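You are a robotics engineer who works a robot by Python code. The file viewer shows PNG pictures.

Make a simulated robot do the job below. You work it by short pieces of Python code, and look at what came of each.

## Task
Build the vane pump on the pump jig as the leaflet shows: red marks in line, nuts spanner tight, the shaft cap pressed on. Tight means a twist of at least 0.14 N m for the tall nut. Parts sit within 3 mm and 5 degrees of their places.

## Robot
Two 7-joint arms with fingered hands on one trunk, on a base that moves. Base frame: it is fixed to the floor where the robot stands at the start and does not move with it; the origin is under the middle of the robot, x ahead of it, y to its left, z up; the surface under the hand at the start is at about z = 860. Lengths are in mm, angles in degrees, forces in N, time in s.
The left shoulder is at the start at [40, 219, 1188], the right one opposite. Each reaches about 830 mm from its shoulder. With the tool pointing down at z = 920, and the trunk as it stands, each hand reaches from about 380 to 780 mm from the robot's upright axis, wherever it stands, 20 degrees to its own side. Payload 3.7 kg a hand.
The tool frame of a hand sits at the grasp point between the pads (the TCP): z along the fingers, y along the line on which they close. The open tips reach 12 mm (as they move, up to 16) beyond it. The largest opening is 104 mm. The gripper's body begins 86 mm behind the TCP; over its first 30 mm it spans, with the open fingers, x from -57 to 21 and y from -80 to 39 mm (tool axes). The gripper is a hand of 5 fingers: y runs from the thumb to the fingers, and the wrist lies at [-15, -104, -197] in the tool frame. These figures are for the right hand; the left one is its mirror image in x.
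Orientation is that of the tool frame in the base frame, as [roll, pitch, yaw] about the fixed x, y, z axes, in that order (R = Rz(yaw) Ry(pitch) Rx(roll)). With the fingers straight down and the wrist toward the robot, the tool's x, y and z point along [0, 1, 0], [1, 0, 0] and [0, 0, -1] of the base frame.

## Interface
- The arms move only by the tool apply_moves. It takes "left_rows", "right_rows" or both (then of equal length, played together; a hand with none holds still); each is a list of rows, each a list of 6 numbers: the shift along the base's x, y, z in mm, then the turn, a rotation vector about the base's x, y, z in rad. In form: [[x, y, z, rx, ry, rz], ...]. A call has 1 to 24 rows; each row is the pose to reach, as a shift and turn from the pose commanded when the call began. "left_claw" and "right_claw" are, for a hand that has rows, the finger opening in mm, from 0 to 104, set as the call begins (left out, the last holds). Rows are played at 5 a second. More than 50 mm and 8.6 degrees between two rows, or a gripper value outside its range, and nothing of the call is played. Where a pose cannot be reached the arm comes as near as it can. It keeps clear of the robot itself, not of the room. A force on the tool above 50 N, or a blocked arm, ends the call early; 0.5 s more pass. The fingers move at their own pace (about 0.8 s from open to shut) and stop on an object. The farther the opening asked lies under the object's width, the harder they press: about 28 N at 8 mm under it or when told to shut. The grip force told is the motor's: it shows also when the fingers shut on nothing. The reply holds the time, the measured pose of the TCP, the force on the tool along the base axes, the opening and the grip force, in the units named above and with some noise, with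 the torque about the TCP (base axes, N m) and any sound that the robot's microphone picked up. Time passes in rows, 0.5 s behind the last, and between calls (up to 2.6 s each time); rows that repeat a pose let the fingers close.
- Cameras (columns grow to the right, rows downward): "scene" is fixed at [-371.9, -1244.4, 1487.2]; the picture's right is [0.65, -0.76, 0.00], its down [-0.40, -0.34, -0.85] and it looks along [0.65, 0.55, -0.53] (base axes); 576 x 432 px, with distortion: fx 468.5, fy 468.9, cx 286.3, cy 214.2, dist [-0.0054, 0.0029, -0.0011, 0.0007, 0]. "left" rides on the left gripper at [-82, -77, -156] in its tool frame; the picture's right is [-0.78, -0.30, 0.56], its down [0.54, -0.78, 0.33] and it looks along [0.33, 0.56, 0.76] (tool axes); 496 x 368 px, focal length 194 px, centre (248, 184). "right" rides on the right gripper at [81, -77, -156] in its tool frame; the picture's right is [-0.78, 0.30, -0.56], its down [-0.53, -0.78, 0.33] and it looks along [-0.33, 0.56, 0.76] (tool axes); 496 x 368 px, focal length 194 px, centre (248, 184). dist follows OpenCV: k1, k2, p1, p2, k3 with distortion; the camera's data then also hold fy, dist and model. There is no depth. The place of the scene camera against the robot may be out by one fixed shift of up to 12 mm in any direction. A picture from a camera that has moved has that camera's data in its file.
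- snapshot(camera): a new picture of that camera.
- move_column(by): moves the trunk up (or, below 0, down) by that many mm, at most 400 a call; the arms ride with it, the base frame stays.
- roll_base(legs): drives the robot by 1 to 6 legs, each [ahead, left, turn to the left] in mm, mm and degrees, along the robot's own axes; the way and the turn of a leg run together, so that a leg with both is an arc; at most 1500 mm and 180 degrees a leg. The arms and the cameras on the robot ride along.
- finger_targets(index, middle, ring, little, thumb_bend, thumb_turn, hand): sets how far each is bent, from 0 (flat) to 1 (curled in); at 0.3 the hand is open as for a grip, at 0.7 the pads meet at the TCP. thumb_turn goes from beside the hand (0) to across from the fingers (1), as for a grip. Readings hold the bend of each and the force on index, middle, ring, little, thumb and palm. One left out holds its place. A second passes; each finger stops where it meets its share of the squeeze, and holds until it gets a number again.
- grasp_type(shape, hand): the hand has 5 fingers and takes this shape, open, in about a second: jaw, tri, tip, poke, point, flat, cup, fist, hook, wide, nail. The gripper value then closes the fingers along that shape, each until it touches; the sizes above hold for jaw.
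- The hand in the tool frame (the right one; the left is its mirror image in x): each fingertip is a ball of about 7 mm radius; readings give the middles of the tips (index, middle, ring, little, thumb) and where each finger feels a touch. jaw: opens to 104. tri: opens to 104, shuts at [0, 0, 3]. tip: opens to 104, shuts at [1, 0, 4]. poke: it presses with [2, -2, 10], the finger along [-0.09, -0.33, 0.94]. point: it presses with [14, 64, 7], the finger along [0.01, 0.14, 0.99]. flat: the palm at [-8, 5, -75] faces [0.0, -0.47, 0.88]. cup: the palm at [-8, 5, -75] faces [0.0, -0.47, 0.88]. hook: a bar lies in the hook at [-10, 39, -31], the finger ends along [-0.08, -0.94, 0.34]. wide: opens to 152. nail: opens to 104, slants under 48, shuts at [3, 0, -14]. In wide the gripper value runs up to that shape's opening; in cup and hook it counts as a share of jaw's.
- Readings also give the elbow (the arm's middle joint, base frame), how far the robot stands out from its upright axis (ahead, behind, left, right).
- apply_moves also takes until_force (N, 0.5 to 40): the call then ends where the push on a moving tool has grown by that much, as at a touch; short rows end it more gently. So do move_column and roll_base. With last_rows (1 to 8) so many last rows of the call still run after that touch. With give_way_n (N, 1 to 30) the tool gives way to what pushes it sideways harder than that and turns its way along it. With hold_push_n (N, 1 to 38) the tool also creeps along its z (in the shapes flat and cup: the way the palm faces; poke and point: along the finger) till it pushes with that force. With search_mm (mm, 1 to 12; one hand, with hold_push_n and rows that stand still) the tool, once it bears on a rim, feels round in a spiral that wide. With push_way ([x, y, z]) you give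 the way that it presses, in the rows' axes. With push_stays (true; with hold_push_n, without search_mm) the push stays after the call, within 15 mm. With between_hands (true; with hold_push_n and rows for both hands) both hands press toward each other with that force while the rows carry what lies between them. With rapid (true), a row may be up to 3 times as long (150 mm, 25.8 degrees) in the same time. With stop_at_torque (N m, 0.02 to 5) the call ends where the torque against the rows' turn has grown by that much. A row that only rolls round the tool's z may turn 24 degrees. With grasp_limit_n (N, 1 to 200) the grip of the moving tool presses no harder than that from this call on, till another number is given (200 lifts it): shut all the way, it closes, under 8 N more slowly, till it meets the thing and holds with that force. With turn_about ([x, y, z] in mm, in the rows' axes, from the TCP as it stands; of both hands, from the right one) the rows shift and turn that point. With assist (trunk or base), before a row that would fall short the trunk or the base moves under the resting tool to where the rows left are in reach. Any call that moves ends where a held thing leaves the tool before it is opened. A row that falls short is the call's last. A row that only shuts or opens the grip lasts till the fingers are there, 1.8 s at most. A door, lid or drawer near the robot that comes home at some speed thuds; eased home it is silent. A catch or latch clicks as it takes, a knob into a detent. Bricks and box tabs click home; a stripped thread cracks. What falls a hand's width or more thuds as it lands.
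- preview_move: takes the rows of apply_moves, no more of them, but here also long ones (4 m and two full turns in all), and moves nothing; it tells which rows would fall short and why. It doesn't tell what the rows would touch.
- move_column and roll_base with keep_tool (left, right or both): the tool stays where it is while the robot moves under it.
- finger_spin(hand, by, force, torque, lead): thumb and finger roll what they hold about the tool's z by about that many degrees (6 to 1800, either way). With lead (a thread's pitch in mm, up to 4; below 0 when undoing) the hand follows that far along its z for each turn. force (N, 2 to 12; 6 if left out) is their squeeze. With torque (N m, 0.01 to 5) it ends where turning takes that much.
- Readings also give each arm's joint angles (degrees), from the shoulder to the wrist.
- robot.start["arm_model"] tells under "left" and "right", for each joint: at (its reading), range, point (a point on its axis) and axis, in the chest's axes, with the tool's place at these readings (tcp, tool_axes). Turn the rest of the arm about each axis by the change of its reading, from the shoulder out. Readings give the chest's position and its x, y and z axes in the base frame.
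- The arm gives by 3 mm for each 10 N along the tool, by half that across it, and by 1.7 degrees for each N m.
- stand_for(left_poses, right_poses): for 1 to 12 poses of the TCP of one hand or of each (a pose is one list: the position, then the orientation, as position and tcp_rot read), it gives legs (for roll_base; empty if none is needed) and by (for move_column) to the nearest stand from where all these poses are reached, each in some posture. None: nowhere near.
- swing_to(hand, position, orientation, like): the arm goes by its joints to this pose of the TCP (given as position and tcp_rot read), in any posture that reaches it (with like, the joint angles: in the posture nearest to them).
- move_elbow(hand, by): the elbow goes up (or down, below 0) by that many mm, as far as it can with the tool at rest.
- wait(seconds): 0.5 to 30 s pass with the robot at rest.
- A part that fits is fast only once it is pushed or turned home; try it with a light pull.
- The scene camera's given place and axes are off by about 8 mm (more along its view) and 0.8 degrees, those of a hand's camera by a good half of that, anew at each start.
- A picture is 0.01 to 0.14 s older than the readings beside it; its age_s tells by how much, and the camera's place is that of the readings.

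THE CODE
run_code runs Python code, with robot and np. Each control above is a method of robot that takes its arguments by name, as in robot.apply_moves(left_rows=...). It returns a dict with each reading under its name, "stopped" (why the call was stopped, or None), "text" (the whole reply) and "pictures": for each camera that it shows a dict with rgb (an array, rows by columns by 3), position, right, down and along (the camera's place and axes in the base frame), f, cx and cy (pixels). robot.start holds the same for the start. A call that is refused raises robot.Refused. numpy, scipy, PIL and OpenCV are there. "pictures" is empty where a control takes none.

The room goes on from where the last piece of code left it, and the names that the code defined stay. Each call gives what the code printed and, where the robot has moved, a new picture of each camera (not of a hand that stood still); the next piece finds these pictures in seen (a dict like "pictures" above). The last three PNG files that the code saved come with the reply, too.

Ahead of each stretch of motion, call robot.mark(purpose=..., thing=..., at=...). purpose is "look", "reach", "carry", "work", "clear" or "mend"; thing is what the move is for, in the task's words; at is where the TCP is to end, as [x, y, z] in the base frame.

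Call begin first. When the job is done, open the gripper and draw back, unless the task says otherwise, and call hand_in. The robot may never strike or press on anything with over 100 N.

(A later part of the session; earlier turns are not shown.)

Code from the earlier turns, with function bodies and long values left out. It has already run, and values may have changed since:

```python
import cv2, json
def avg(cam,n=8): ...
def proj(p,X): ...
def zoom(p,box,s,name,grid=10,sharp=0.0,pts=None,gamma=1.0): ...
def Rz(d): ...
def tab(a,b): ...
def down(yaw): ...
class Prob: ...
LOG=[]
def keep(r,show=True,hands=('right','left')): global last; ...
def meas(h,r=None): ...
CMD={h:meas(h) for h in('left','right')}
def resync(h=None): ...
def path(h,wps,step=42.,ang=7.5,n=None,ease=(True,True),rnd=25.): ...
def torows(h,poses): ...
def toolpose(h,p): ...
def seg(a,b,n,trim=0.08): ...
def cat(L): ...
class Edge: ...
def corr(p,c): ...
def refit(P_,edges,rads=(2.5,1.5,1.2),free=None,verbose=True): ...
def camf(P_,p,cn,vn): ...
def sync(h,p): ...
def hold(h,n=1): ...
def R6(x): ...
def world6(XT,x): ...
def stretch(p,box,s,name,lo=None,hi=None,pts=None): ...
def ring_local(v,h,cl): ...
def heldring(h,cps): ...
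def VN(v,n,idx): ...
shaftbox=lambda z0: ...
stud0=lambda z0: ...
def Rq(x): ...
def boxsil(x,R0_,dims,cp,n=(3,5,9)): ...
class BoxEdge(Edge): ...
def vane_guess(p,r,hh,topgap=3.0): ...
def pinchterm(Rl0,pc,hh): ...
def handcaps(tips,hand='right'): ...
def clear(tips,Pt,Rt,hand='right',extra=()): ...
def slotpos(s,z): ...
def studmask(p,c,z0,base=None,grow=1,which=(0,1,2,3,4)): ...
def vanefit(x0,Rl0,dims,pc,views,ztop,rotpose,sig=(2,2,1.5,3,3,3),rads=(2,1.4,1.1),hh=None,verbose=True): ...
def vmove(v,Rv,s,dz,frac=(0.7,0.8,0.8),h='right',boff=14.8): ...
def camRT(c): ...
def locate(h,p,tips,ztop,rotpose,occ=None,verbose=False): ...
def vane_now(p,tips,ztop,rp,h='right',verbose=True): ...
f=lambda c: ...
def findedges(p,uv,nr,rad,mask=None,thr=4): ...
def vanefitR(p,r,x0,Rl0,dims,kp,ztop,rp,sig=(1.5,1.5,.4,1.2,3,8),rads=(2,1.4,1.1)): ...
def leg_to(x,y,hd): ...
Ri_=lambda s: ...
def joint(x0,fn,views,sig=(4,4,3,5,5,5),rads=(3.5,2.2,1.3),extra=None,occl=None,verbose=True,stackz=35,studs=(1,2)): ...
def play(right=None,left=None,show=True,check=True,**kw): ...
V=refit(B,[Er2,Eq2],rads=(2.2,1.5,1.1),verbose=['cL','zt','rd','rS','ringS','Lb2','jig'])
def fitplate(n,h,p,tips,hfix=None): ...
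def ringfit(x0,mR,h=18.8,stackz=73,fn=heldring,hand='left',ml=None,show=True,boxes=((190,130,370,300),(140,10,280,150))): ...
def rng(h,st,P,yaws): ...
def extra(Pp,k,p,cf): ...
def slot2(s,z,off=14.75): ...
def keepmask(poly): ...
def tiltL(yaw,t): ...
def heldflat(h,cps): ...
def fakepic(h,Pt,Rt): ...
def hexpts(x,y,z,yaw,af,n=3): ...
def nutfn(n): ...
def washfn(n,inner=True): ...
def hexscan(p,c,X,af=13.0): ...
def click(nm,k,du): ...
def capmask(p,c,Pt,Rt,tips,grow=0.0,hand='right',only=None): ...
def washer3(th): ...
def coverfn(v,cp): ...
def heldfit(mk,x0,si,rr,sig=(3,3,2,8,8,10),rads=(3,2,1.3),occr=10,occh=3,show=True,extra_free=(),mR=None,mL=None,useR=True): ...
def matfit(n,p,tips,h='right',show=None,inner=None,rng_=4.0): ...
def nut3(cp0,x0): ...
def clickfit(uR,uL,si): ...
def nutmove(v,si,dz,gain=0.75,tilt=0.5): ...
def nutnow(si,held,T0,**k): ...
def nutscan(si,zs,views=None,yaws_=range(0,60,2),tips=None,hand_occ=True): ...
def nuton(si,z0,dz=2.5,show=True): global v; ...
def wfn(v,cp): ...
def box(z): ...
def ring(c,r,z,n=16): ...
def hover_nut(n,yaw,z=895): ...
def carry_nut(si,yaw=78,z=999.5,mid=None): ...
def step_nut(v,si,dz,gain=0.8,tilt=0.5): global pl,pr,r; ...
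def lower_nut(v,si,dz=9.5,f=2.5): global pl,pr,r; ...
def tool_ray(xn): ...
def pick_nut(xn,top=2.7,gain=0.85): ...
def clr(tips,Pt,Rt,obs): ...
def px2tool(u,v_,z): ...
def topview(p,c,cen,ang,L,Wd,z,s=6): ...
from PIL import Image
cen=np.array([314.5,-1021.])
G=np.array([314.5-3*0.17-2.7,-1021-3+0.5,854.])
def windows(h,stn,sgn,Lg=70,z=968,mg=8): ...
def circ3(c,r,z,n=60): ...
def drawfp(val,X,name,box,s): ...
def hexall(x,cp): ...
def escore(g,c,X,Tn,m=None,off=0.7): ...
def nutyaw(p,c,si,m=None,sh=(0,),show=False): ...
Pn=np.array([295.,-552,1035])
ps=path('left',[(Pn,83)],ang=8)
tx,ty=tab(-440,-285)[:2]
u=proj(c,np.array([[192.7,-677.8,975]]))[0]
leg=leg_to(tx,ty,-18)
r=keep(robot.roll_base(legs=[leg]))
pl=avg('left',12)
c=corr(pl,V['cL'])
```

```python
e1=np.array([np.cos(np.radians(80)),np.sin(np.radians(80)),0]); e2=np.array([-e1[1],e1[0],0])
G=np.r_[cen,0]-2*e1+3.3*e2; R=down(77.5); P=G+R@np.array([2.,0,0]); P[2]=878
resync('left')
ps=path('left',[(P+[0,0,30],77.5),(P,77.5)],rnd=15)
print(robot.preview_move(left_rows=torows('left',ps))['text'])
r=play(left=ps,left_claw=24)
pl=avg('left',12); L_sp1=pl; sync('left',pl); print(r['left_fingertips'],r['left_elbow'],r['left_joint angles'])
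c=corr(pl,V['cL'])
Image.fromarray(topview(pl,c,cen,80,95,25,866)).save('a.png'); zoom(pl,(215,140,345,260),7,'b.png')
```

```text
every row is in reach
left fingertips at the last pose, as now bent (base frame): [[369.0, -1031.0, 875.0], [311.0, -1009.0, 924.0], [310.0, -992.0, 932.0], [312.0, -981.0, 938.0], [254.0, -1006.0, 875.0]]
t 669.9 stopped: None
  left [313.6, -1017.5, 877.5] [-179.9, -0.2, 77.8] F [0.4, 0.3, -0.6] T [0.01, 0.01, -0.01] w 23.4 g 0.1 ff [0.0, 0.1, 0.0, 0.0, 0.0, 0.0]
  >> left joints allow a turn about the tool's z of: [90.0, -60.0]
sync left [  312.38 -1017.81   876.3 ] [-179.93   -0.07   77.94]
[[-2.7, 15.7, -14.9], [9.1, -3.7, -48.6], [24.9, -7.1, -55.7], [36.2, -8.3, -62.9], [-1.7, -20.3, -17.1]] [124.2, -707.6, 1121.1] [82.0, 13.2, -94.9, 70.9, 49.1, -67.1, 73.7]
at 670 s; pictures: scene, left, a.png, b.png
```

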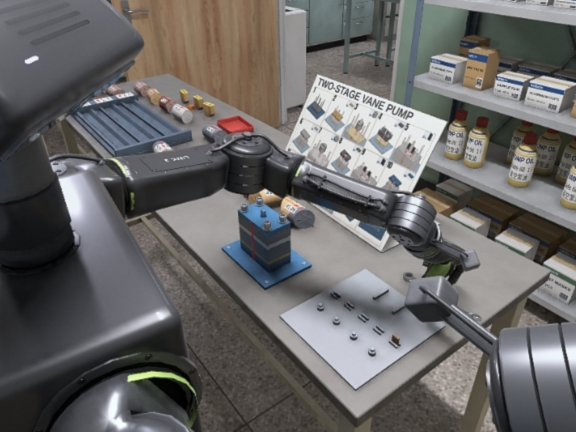

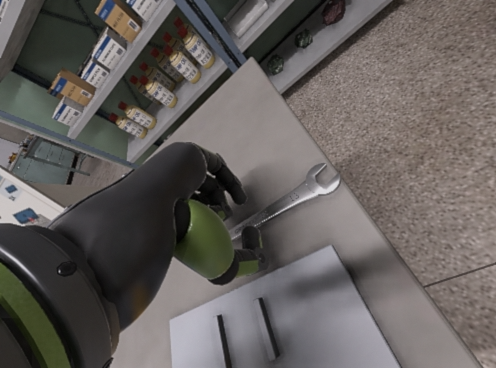

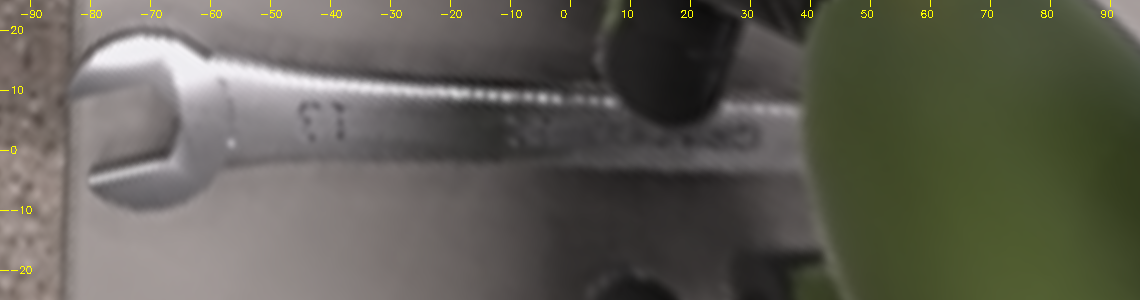

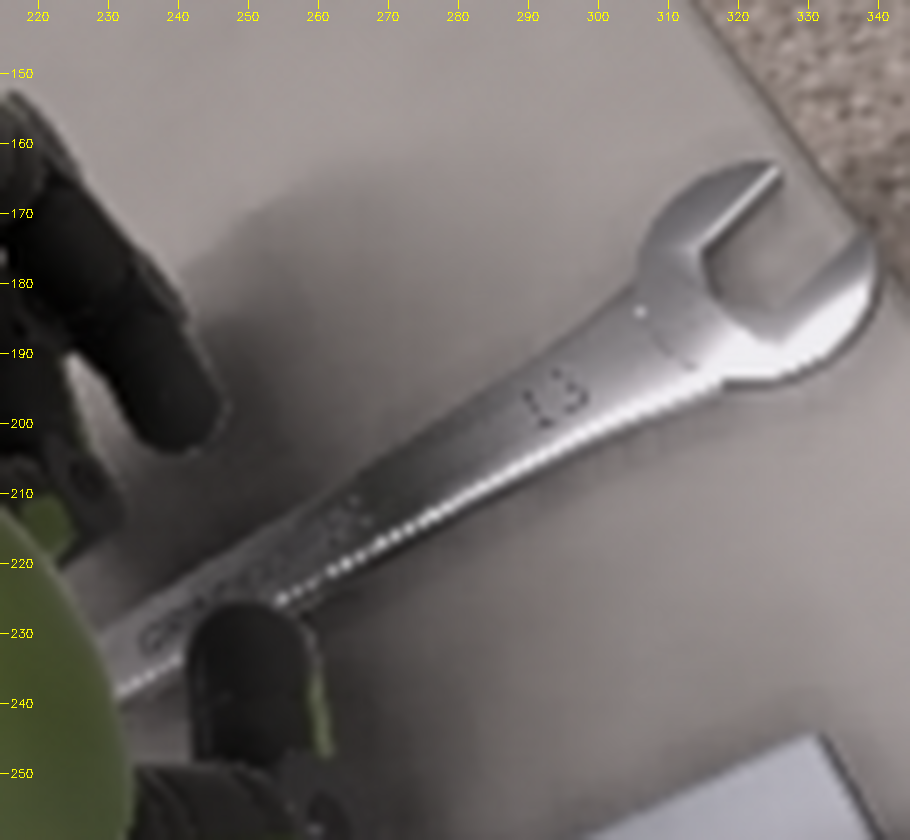

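```python
Pt,Rt=toolpose('left',pl); Pm,Rm_=meas('left')
for u,v_ in [(-2,3.7),(-40,5.0),(-72.5,4.2)]:
    X=np.r_[cen,866]+u*e1+v_*e2; print(Rt.T@(X-Pt),Rm_.T@(X-Pm))
hc=(np.r_[cen,0]-60*e1+5*e2)[:2]
im=topview(pl,c,hc,77.5,30,18,866,s=18); Image.fromarray(im).save('a.png')
hc2=(np.r_[cen,0]-20*e1+4*e2)[:2]
im=topview(pl,c,hc2,77.5,45,12,866,s=12); Image.fromarray(im).save('b.png')
for l in LOG:
    if l.get('right_shape')=='nail' and l['clock']>240 and l['clock']<275: print(l['clock'],l['stopped'] and l['stopped'][:20],l['right_position'],l['right_width'],l['right_finger_force'],l['right_fingertips'][0],l['right_fingertips'][4],l.get('right_touch'),l['right_ft_force'])
```

```text
[-4.82 -0.87 10.29] [-5.41 -1.98 11.48]
[-42.85  -0.81  10.24] [-43.43  -1.82  11.35]
[-75.3    1.16  10.2 ] [-75.88   0.23  11.23]
260.5 None [159.3, -762.9, 1002.0] 97.3 0.1 [0.5, 58.2, 2.2] [0.1, -59.6, 2.2] None [0.9, 0.3, 0.0]
266.6 None [202.1, -1019.9, 887.0] 29.4 0.1 [2.1, 22.1, -13.5] [2.1, -23.2, -15.0] None [0.1, 0.4, -0.4]
267.9 None [200.6, -1017.6, 862.3] 29.4 0.0 [2.1, 22.1, -13.5] [2.1, -23.2, -15.0] None [-0.4, 0.2, -0.3]
268.6 None [203.9, -1017.9, 860.5] 29.4 0.1 [2.1, 22.1, -13.5] [2.1, -23.2, -15.0] None [-0.1, -0.2, -0.1]
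269.9 None [204.7, -1016.5, 858.4] 29.4 0.0 [1.8, 21.1, -14.0] [1.6, -22.5, -14.8] [[5.8, 17.0, -6.6], None, None, None, [0.3, -23.1, -7.3]] [0.7, -0.4, 4.1]
271.4 None [204.9, -1016.0, 858.8] 11.9 4.2 [4.0, 6.9, -13.5] [2.1, -19.6, -15.2] [[3.9, 6.1, -7.4], None, None, None, [0.9, -15.3, -8.3]] [-0.2, 0.0, 5.0]
272.5 None [204.0, -1016.9, 875.1] 11.5 4.7 [3.3, 9.5, -12.8] [1.7, -18.9, -14.9] [[2.0, 3.9, -6.9], None, None, None, [1.3, -12.4, -7.2]] [0.9, 0.1, -0.6]
at 670 s; pictures: a.png, b.png
```

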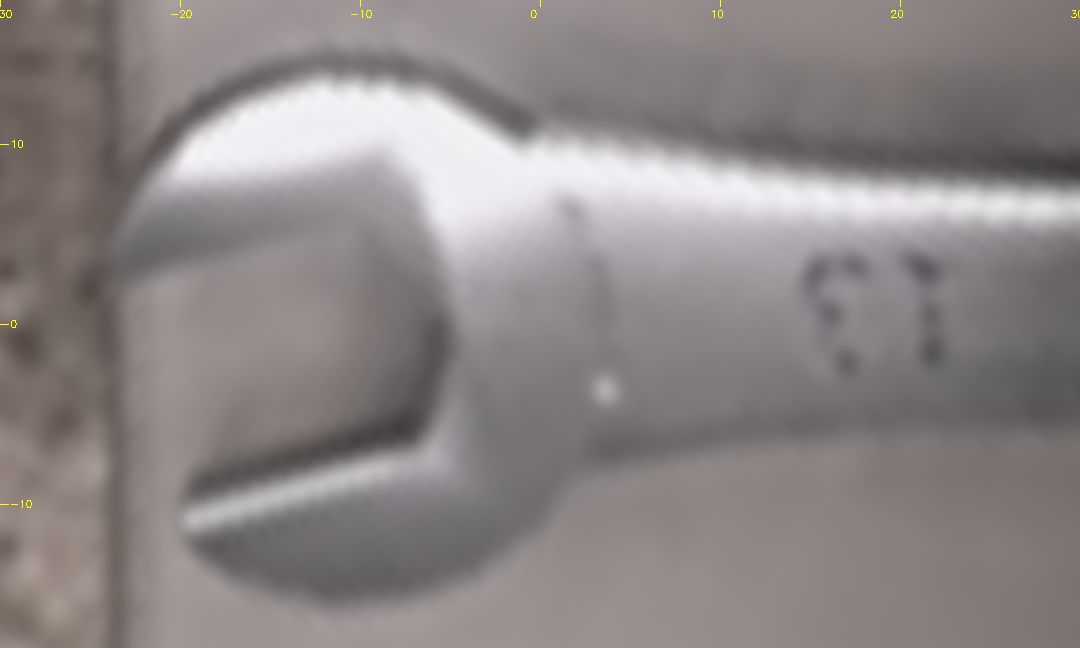

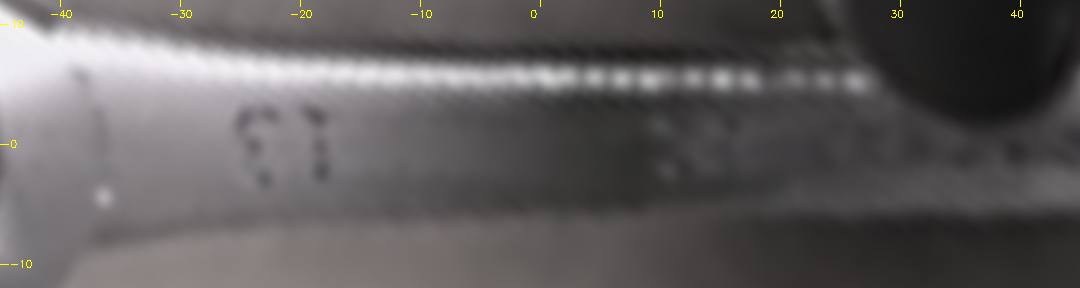

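```python
SP0=np.r_[hc+Rz(77.5)[:2,:2]@np.array([-12,-1.8]),866.]; print('seat centre',SP0)
GRIP0=dict(pic=L_sp1)
resync('left'); P0,R0=CMD['left']
d=R0@np.array([-3.5,0.3,0]); P1=P0+d; 
ps=[(np.r_[P1[:2],z],R0) for z in (871,863,858,856.5)]
r=play(left=ps,check=False,until_force=4)
r=play(left=hold('left',5),hold_push_n=3,check=False)
pl=avg('left',8); print(toolpose('left',pl)[0],r['left_fingertips'],r.get('left_touch'))
zoom(pl,(215,140,345,260),7,'b.png',gamma=0.8)
```

```text
seat centre [  298.32 -1091.33   866.  ]
t 671.2 stopped: None
  left [310.8, -1022.8, 855.9] [-179.9, -0.2, 77.8] F [-0.3, -0.4, 0.4] T [0.0, 0.03, -0.02] w 25.3 g 0.1 ff [0.0, 0.0, 0.0, 0.0, 0.1, 0.0]
  >> left joints allow a turn about the tool's z of: [90.0, -60.0]
t 672.4 stopped: None
  left [311.6, -1022.5, 852.9] [180.0, -0.1, 77.8] F [0.6, 0.5, 2.7] T [-0.01, -0.04, 0.03] w 25.7 g 0.1 ff [3.2, 0.1, 0.1, 0.0, 0.3, 0.0]
  >> left joints allow a turn about the tool's z of: [90.0, -60.0]
[  312.16 -1020.98   851.44] [[-2.3, 18.9, -13.9], [8.9, -4.5, -46.9], [25.4, -7.2, -55.3], [37.7, -8.1, -61.0], [-1.5, -19.5, -14.8]] [[-7.0, 15.1, -7.1], None, None, None, None]
at 672 s; pictures: scene, left, b.png
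```

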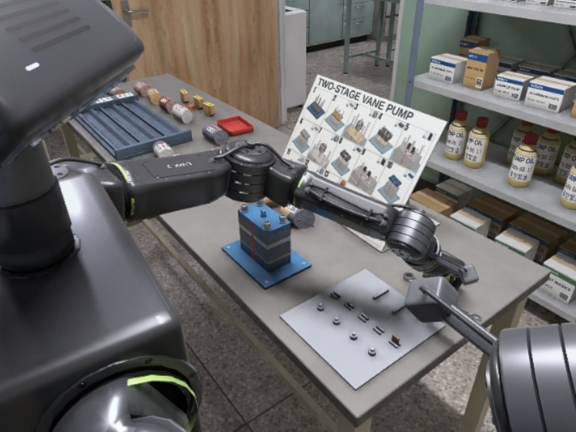

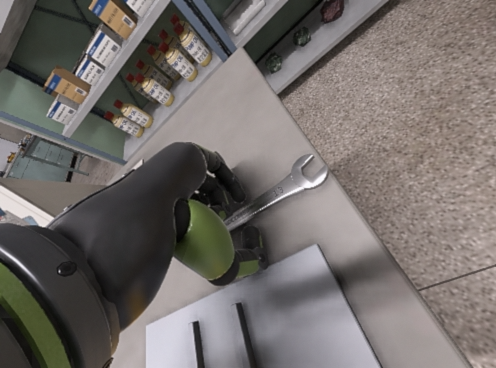

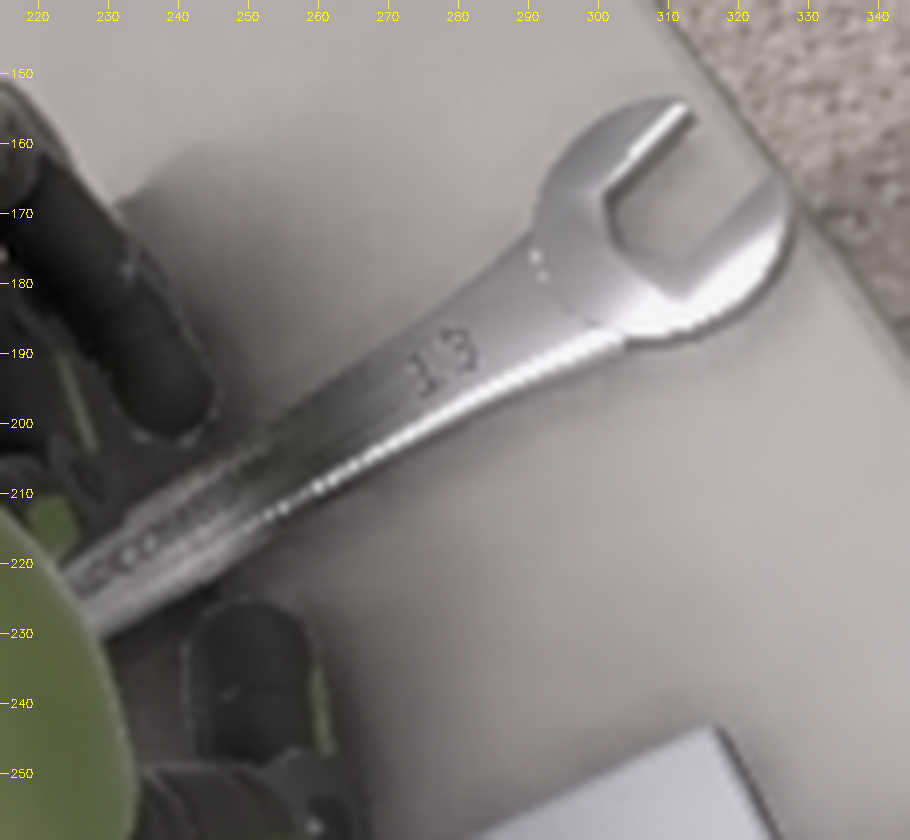

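```python
L_sp2=pl; PUT=(np.array(r['left_position']),meas('left')[1])
r=play(left=hold('left',4),left_claw=0,grasp_limit_n=9,hold_push_n=3,check=False)
pl=avg('left',8); L_sp3=pl; print(toolpose('left',pl)[0],r['left_fingertips'],r.get('left_touch'))
zoom(pl,(215,140,345,260),7,'a.png',gamma=0.8)
P0,R0=CMD['left']
robot.mark(purpose='carry',thing='spanner',at=[240.,-760.,965.])
r=play(left=[(P0+[0,0,k],R0) for k in (5,11,18)],check=False)
pl=avg('left',8); print(toolpose('left',pl)[0],r['left_fingertips'],r.get('left_touch'))
zoom(pl,(215,140,345,260),7,'b.png',gamma=0.8)
```

```text
t 673.7 stopped: None
  left [311.7, -1022.1, 852.8] [180.0, -0.1, 77.8] F [0.4, 0.7, 3.3] T [0.0, 0.01, -0.01] w 10.6 g 4.9 ff [4.8, 0.0, 0.0, 0.1, 3.2, 0.0]
  >> left joints allow a turn about the tool's z of: [90.0, -60.0]
[  312.18 -1020.54   851.39] [[-4.1, 11.2, -15.6], [9.0, -3.3, -48.9], [25.3, -7.2, -56.8], [36.0, -7.7, -63.3], [-2.9, -12.5, -15.8]] [[-5.1, 9.3, -11.5], None, None, None, [-2.9, -8.1, -11.5]]
t 674.8 stopped: None
  left [311.2, -1023.0, 870.7] [-179.9, -0.1, 77.8] F [-0.5, 0.5, -0.3] T [0.01, -0.03, 0.0] w 7.2 g 9.5 ff [7.7, 0.0, 0.0, 0.0, 7.6, 0.1]
  >> left joints allow a turn about the tool's z of: [90.0, -60.0]
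[  310.45 -1020.8    869.97] [[-3.7, 8.7, -15.4], [9.0, -3.0, -56.7], [25.2, -4.7, -63.4], [37.2, -6.2, -68.6], [-1.4, -13.7, -13.3]] [[-3.3, 3.9, -13.1], None, None, None, [-3.5, -8.0, -8.4]]
at 675 s; pictures: scene, left, a.png, b.png
```

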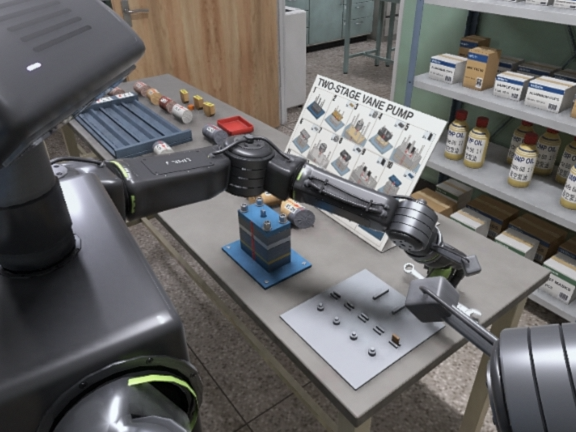

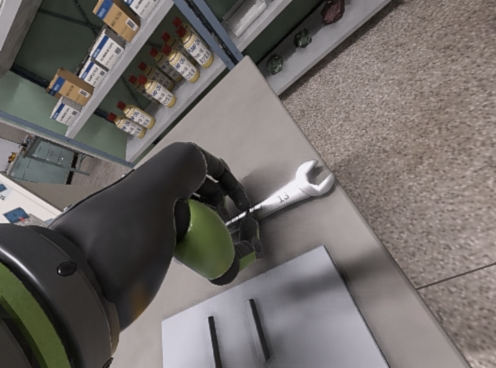

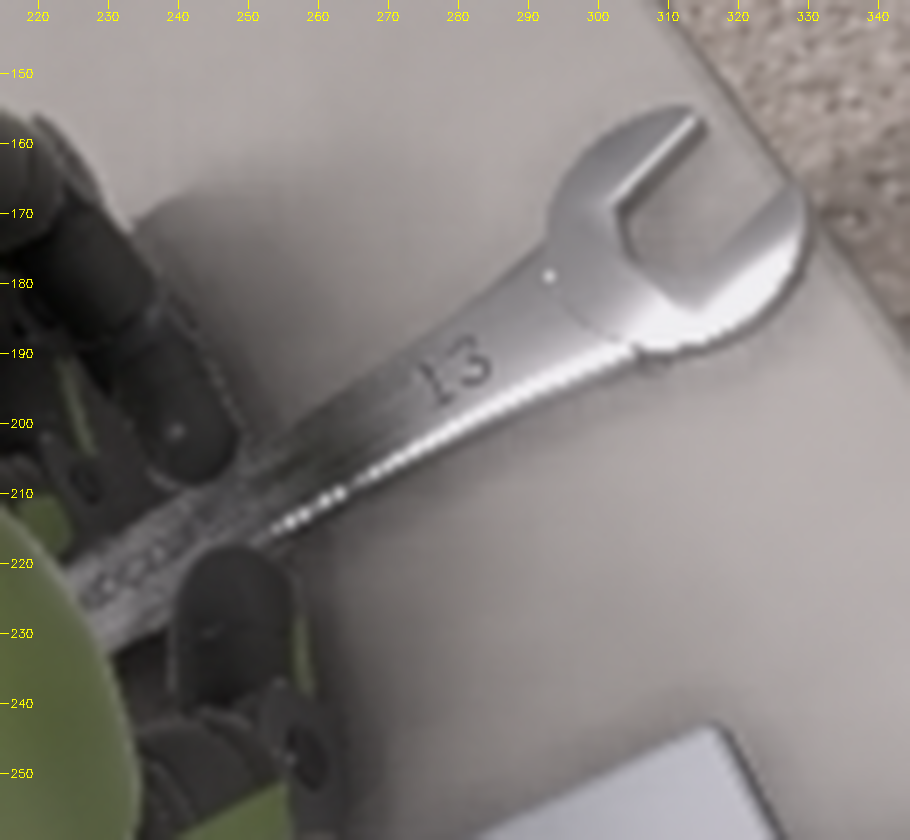

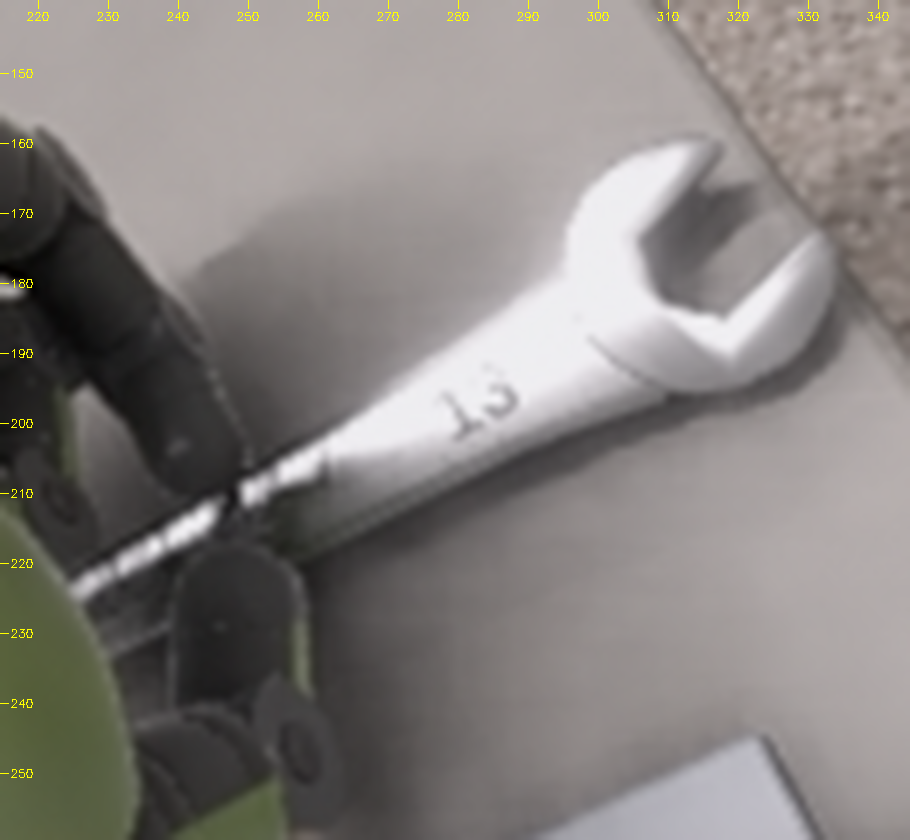

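```python
L_sp4=pl
pr=avg('right',12); ps_=avg('scene',12)
zoom(pr,(30,0,170,100),7,'a.png',sharp=0.4)
zoom(ps_,(390,240,500,335),9,'b.png',sharp=0.5)
stretch(pl,(255,150,345,225),11,'c.png',lo=60,hi=255)
```

```text
at 675 s; pictures: a.png, b.png, c.png
```

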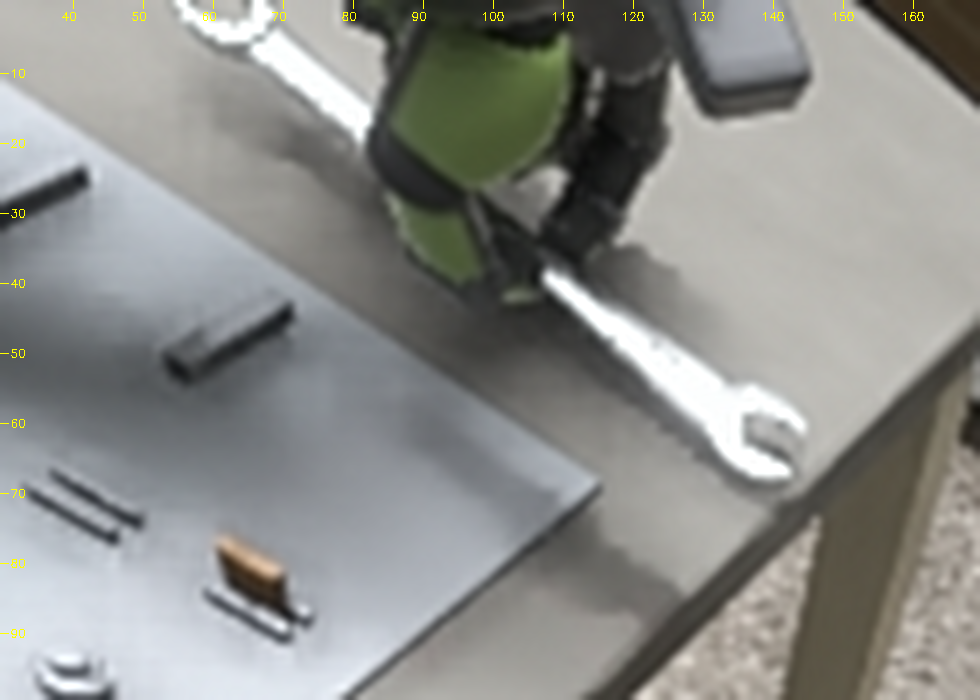

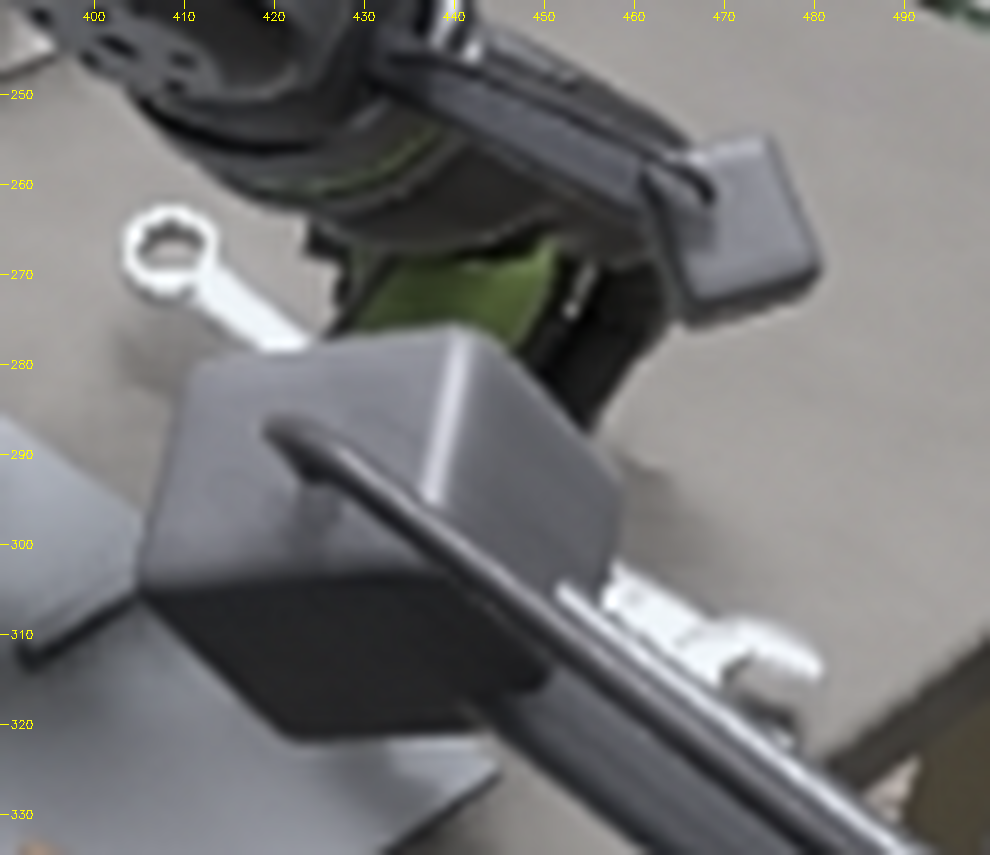

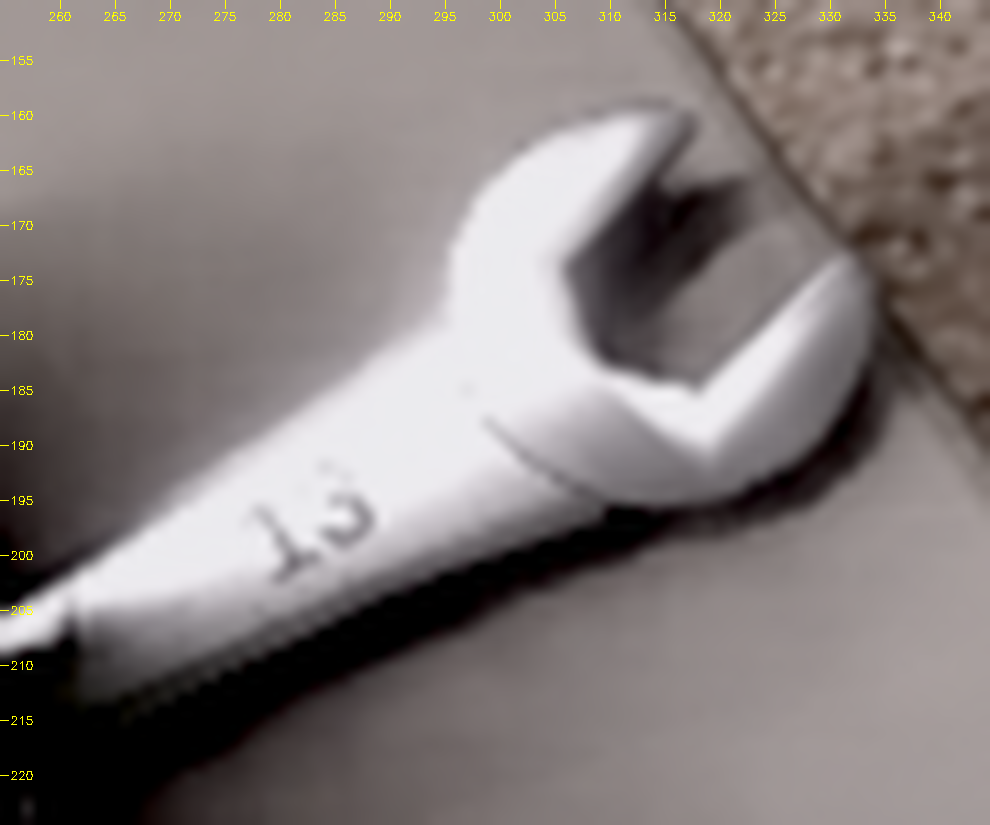

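```python
from scipy.optimize import least_squares
def arcp(c,r,a0,a1,n,z):
    a=np.radians(np.linspace(a0,a1,n)); return np.c_[c[0]+r*np.cos(a),c[1]+r*np.sin(a),np.full(n,z)],np.c_[-np.sin(a),np.cos(a),np.zeros(n)]
def spmodel(v,cp=None,full=True):
    ja,gap,hx,hy,hr,y0,w0,w1=v['spd']; t=np.array([np.cos(np.radians(ja)),np.sin(np.radians(ja)),0]); n=np.array([-t[1],t[0],0]); z=np.array([0,0,-1.5])
    L=[seg(-9*t+n*gap/2+z,2.5*t+n*gap/2+z,7,.05),seg(-9*t-n*gap/2+z,2.5*t-n*gap/2+z,7,.05),arcp((hx,hy),hr,55,150,12,-2.5),arcp((hx,hy),hr,240,320,11,-2.5)]
    xs=np.linspace(17,58,12); w=w0+(w1-w0)*np.exp(-(xs-15)/13)
    for s in(1,-1):
        X=np.c_[xs,y0+s*w/2,np.full(len(xs),-3.)]; T=np.gradient(X,axis=0); T/=np.linalg.norm(T,axis=1)[:,None]; L.append((X,T))
    L.append(seg(7.3*t-2*n+z,7.3*t+2*n+z,3,.1))
    if full: L.append(arcp((151,2.5),10.4,-140,140,14,0)); 
    return world6(cat(L),v['sp'])
V['spd']=np.array([15.5,13.3,1.7,0.9,14.7,2.7,12,18.]); V['sp']=np.r_[SP0,0,0,77.5]
ims=[]
for p_ in (L_sp1,L_sp2):
    Pp=Prob(); Pp.v=dict(V); cf=camf(Pp,p_,'cL','vw0'); Pp.add('sp',V['sp'],(3,3,.01,.01,.01,2)); Pp.add('spd',V['spd'],(1,.5,.7,.7,.5,.7,1,1))
    e=Edge(p_,cf,lambda v,cp:spmodel(v,cp,False),np.zeros((368,496),np.uint8)); vv=refit(Pp,[e],rads=(3,2,1.3),free=['sp','spd'])
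stretch(p_,(245,145,335,220),11,'a.png',lo=60,hi=255,pts=proj(cf(vv),spmodel(vv,None,False)[0]))
```

```text
spd [15.16 13.08  1.62 -0.07 14.77  1.82 12.43 18.78] +- [0.91 0.22 0.27 0.17 0.09 0.29 0.27 0.5 ]
sp [  298.66 -1091.42   866.      -0.      -0.      77.38] +- [0.13 0.22 0.01 0.01 0.01 0.37]
wrms 0.286 63
spd [15.25 13.07  1.68 -0.13 14.77  1.84 12.43 18.49] +- [0.89 0.21 0.26 0.16 0.08 0.29 0.28 0.48]
sp [  299.3  -1090.32   866.      -0.      -0.      77.07] +- [0.13 0.21 0.01 0.01 0.01 0.38]
wrms 0.298 64
at 675 s; pictures: a.png
```

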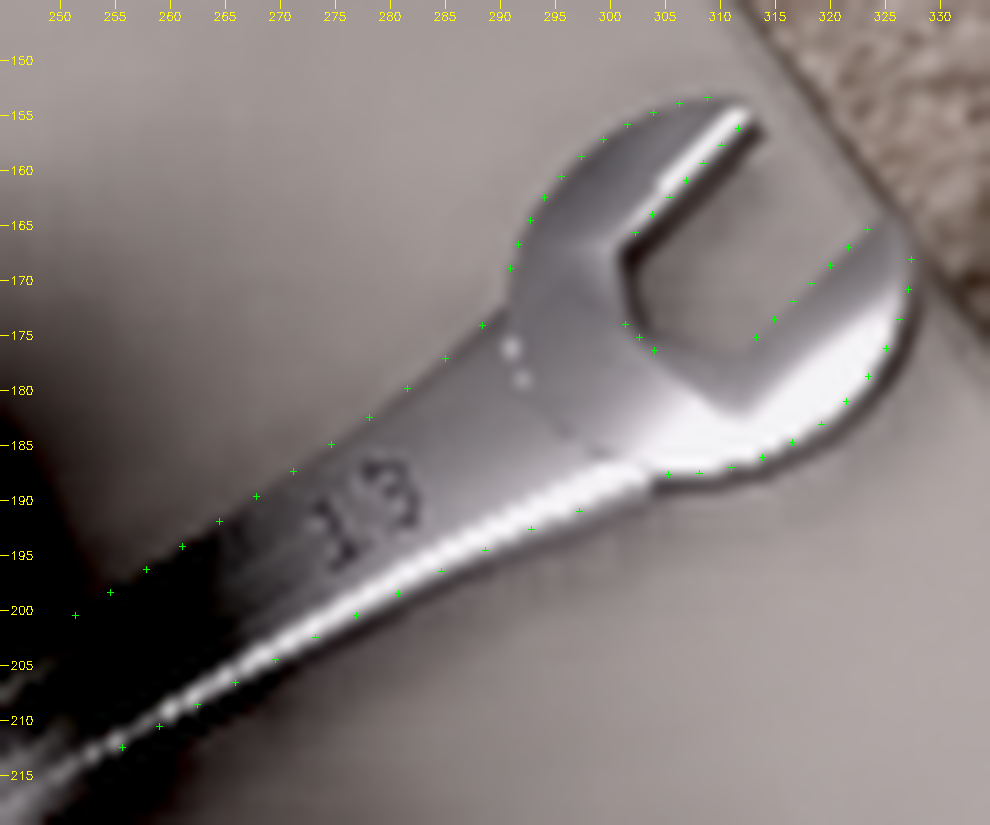

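```python
V['spd']=vv['spd'].copy(); SPHOME=vv['sp'].copy()
def spfit(x0,views,rads=(3,2,1.3),sig=(4,4,4,15,6,4),show=True,mL=None):
    Pp=Prob(); Pp.v=dict(V); Pp.add('sp',np.array(x0,float),sig); es=[]; cfs=[]
    for k,(p_,cn,m,full) in enumerate(views):
        cf=camf(Pp,p_,cn,'vw%d'%k); cfs.append(cf)
        es.append(Edge(p_,cf,(lambda v,cp,full=full:spmodel(v,cp,full)),m if m is not None else np.zeros(p_['rgbf'].shape[:2],np.uint8)))
    vv=refit(Pp,es,rads=rads,free=['sp']+['vw%d'%k for k in range(1,len(views))]); x=vv['sp']
    Pt,Rt=toolpose('left',views[0][0]); Rr=Rt.T@R6(x)
    print('seat in tool',Rt.T@(x[:3]-Pt),'axis in tool',Rr[:,0],'normal in tool',Rr[:,2],'pinch',Rt.T@(x[:3]+R6(x)@np.array([70,1.8,-3])-Pt))
    if show:
        for k,(p_,cn,m,full) in enumerate(views[:3]):
            uv=proj(cfs[k](vv),spmodel(vv,None,full)[0]); lo=np.maximum(uv.min(0)-12,0).astype(int); hi=(uv.max(0)+12).astype(int)
            zoom(p_,(lo[0],lo[1],hi[0],hi[1]),int(950/(hi-lo).max()),'abc'[k]+'.png',pts=uv)
    return vv
mR=np.zeros((368,496),np.uint8); mR[0:44,83:108]=1; mS=np.zeros((432,576),np.uint8); cv2.fillConvexPoly(mS,np.int32([(410,279),(441,274),(459,294),(456,306),(495,336),(410,336)]),1)
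x0=np.r_[SPHOME[:2]+[-4,-1],872,-20,-6,77]
vv=spfit(x0,[(pl,'cL',None,False),(pr,'cR',mR,True),(ps_,'cS',mS,True)])
```

```text
sp [  292.06 -1089.61   878.44   -16.13    -3.      74.6 ] +- [0.37 0.14 0.8  1.26 0.3  0.22]
vw1 [-0.02 -0.01 -0.01 -0.06  0.    0.03  0.    0.   -0.  ] +- [0.05 0.05 0.06 0.37 0.37 0.38 0.   0.   0.  ]
vw2 [ 0.07 -0.07  0.02 -0.12 -0.08  0.09  0.    0.    0.  ] +- [0.04 0.03 0.07 0.38 0.38 0.4  0.   0.   0.  ]
wrms 0.72 167
seat in tool [-71.12  -3.55  -8.58] axis in tool [ 1.    0.05 -0.05] normal in tool [-0.03 -0.28 -0.96] pinch [-1.08 -0.97 -8.71]
at 675 s; pictures: a.png, b.png, c.png
```

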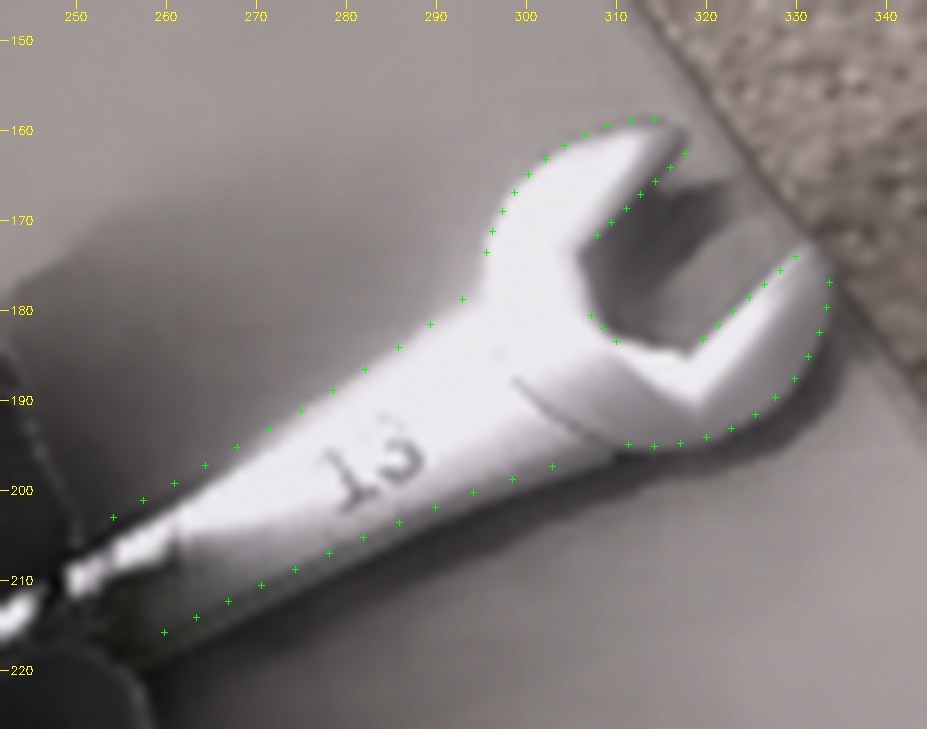

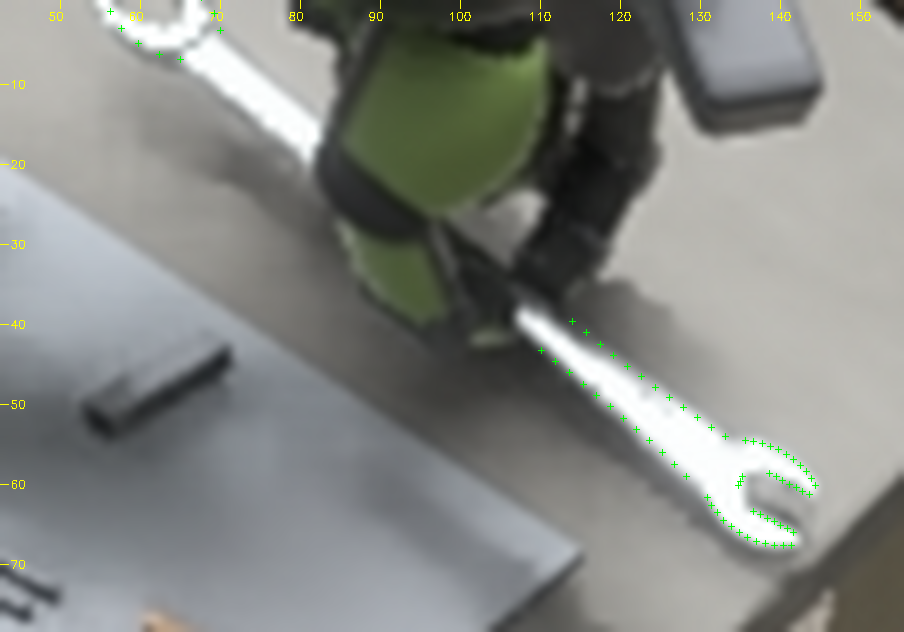

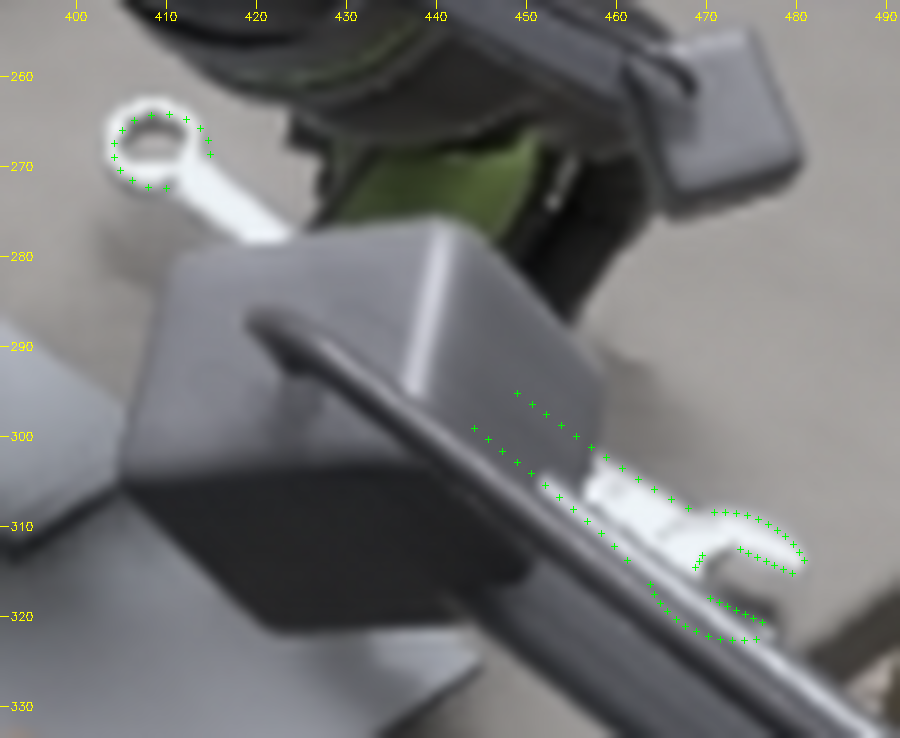

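```python
r=play(left=hold('left',3),grasp_limit_n=6,check=False)
p1=avg('left',8); print(r['left_fingertips'],r.get('left_touch'))
zoom(p1,(215,140,345,260),7,'a.png',gamma=0.8)
r=keep(robot.wait(seconds=2),hands=('left',)); print(r['left_fingertips'],r.get('left_touch'),r.get('left_mean force'))
pl=avg('left',8); zoom(pl,(215,140,345,260),7,'b.png',gamma=0.8)
```

```text
t 675.7 stopped: None
  left [311.2, -1023.1, 870.8] [-179.9, -0.1, 77.8] F [-0.5, -0.8, -0.8] T [-0.01, -0.01, 0.01] w 5.6 g 6.3 ff [6.0, 0.0, 0.1, 0.0, 5.9, 0.0]
  >> left joints allow a turn about the tool's z of: [90.0, -60.0]
[[-4.5, 9.2, -14.1], [9.3, -2.2, -58.1], [24.3, -4.9, -66.2], [37.2, -6.0, -71.5], [-3.3, -13.1, -14.6]] [[-2.3, 3.8, -11.8], None, None, None, [-3.2, -8.3, -7.1]]
t 677.7 stopped: None
  left [311.2, -1023.1, 870.8] [-179.9, -0.1, 77.8] F [0.3, -0.1, 0.0] T [-0.02, 0.01, 0.0] w 5.6 g 6.5 ff [5.8, 0.0, 0.1, 0.1, 5.7, 0.0]
[[-4.5, 9.2, -14.1], [9.3, -2.2, -58.1], [24.3, -4.9, -66.2], [37.2, -6.0, -71.5], [-3.3, -13.1, -14.6]] [[-3.3, 4.0, -12.4], None, None, None, [-2.0, -8.6, -6.9]] [0.14, 0.07, -0.79]
at 678 s; pictures: scene, a.png, b.png
```

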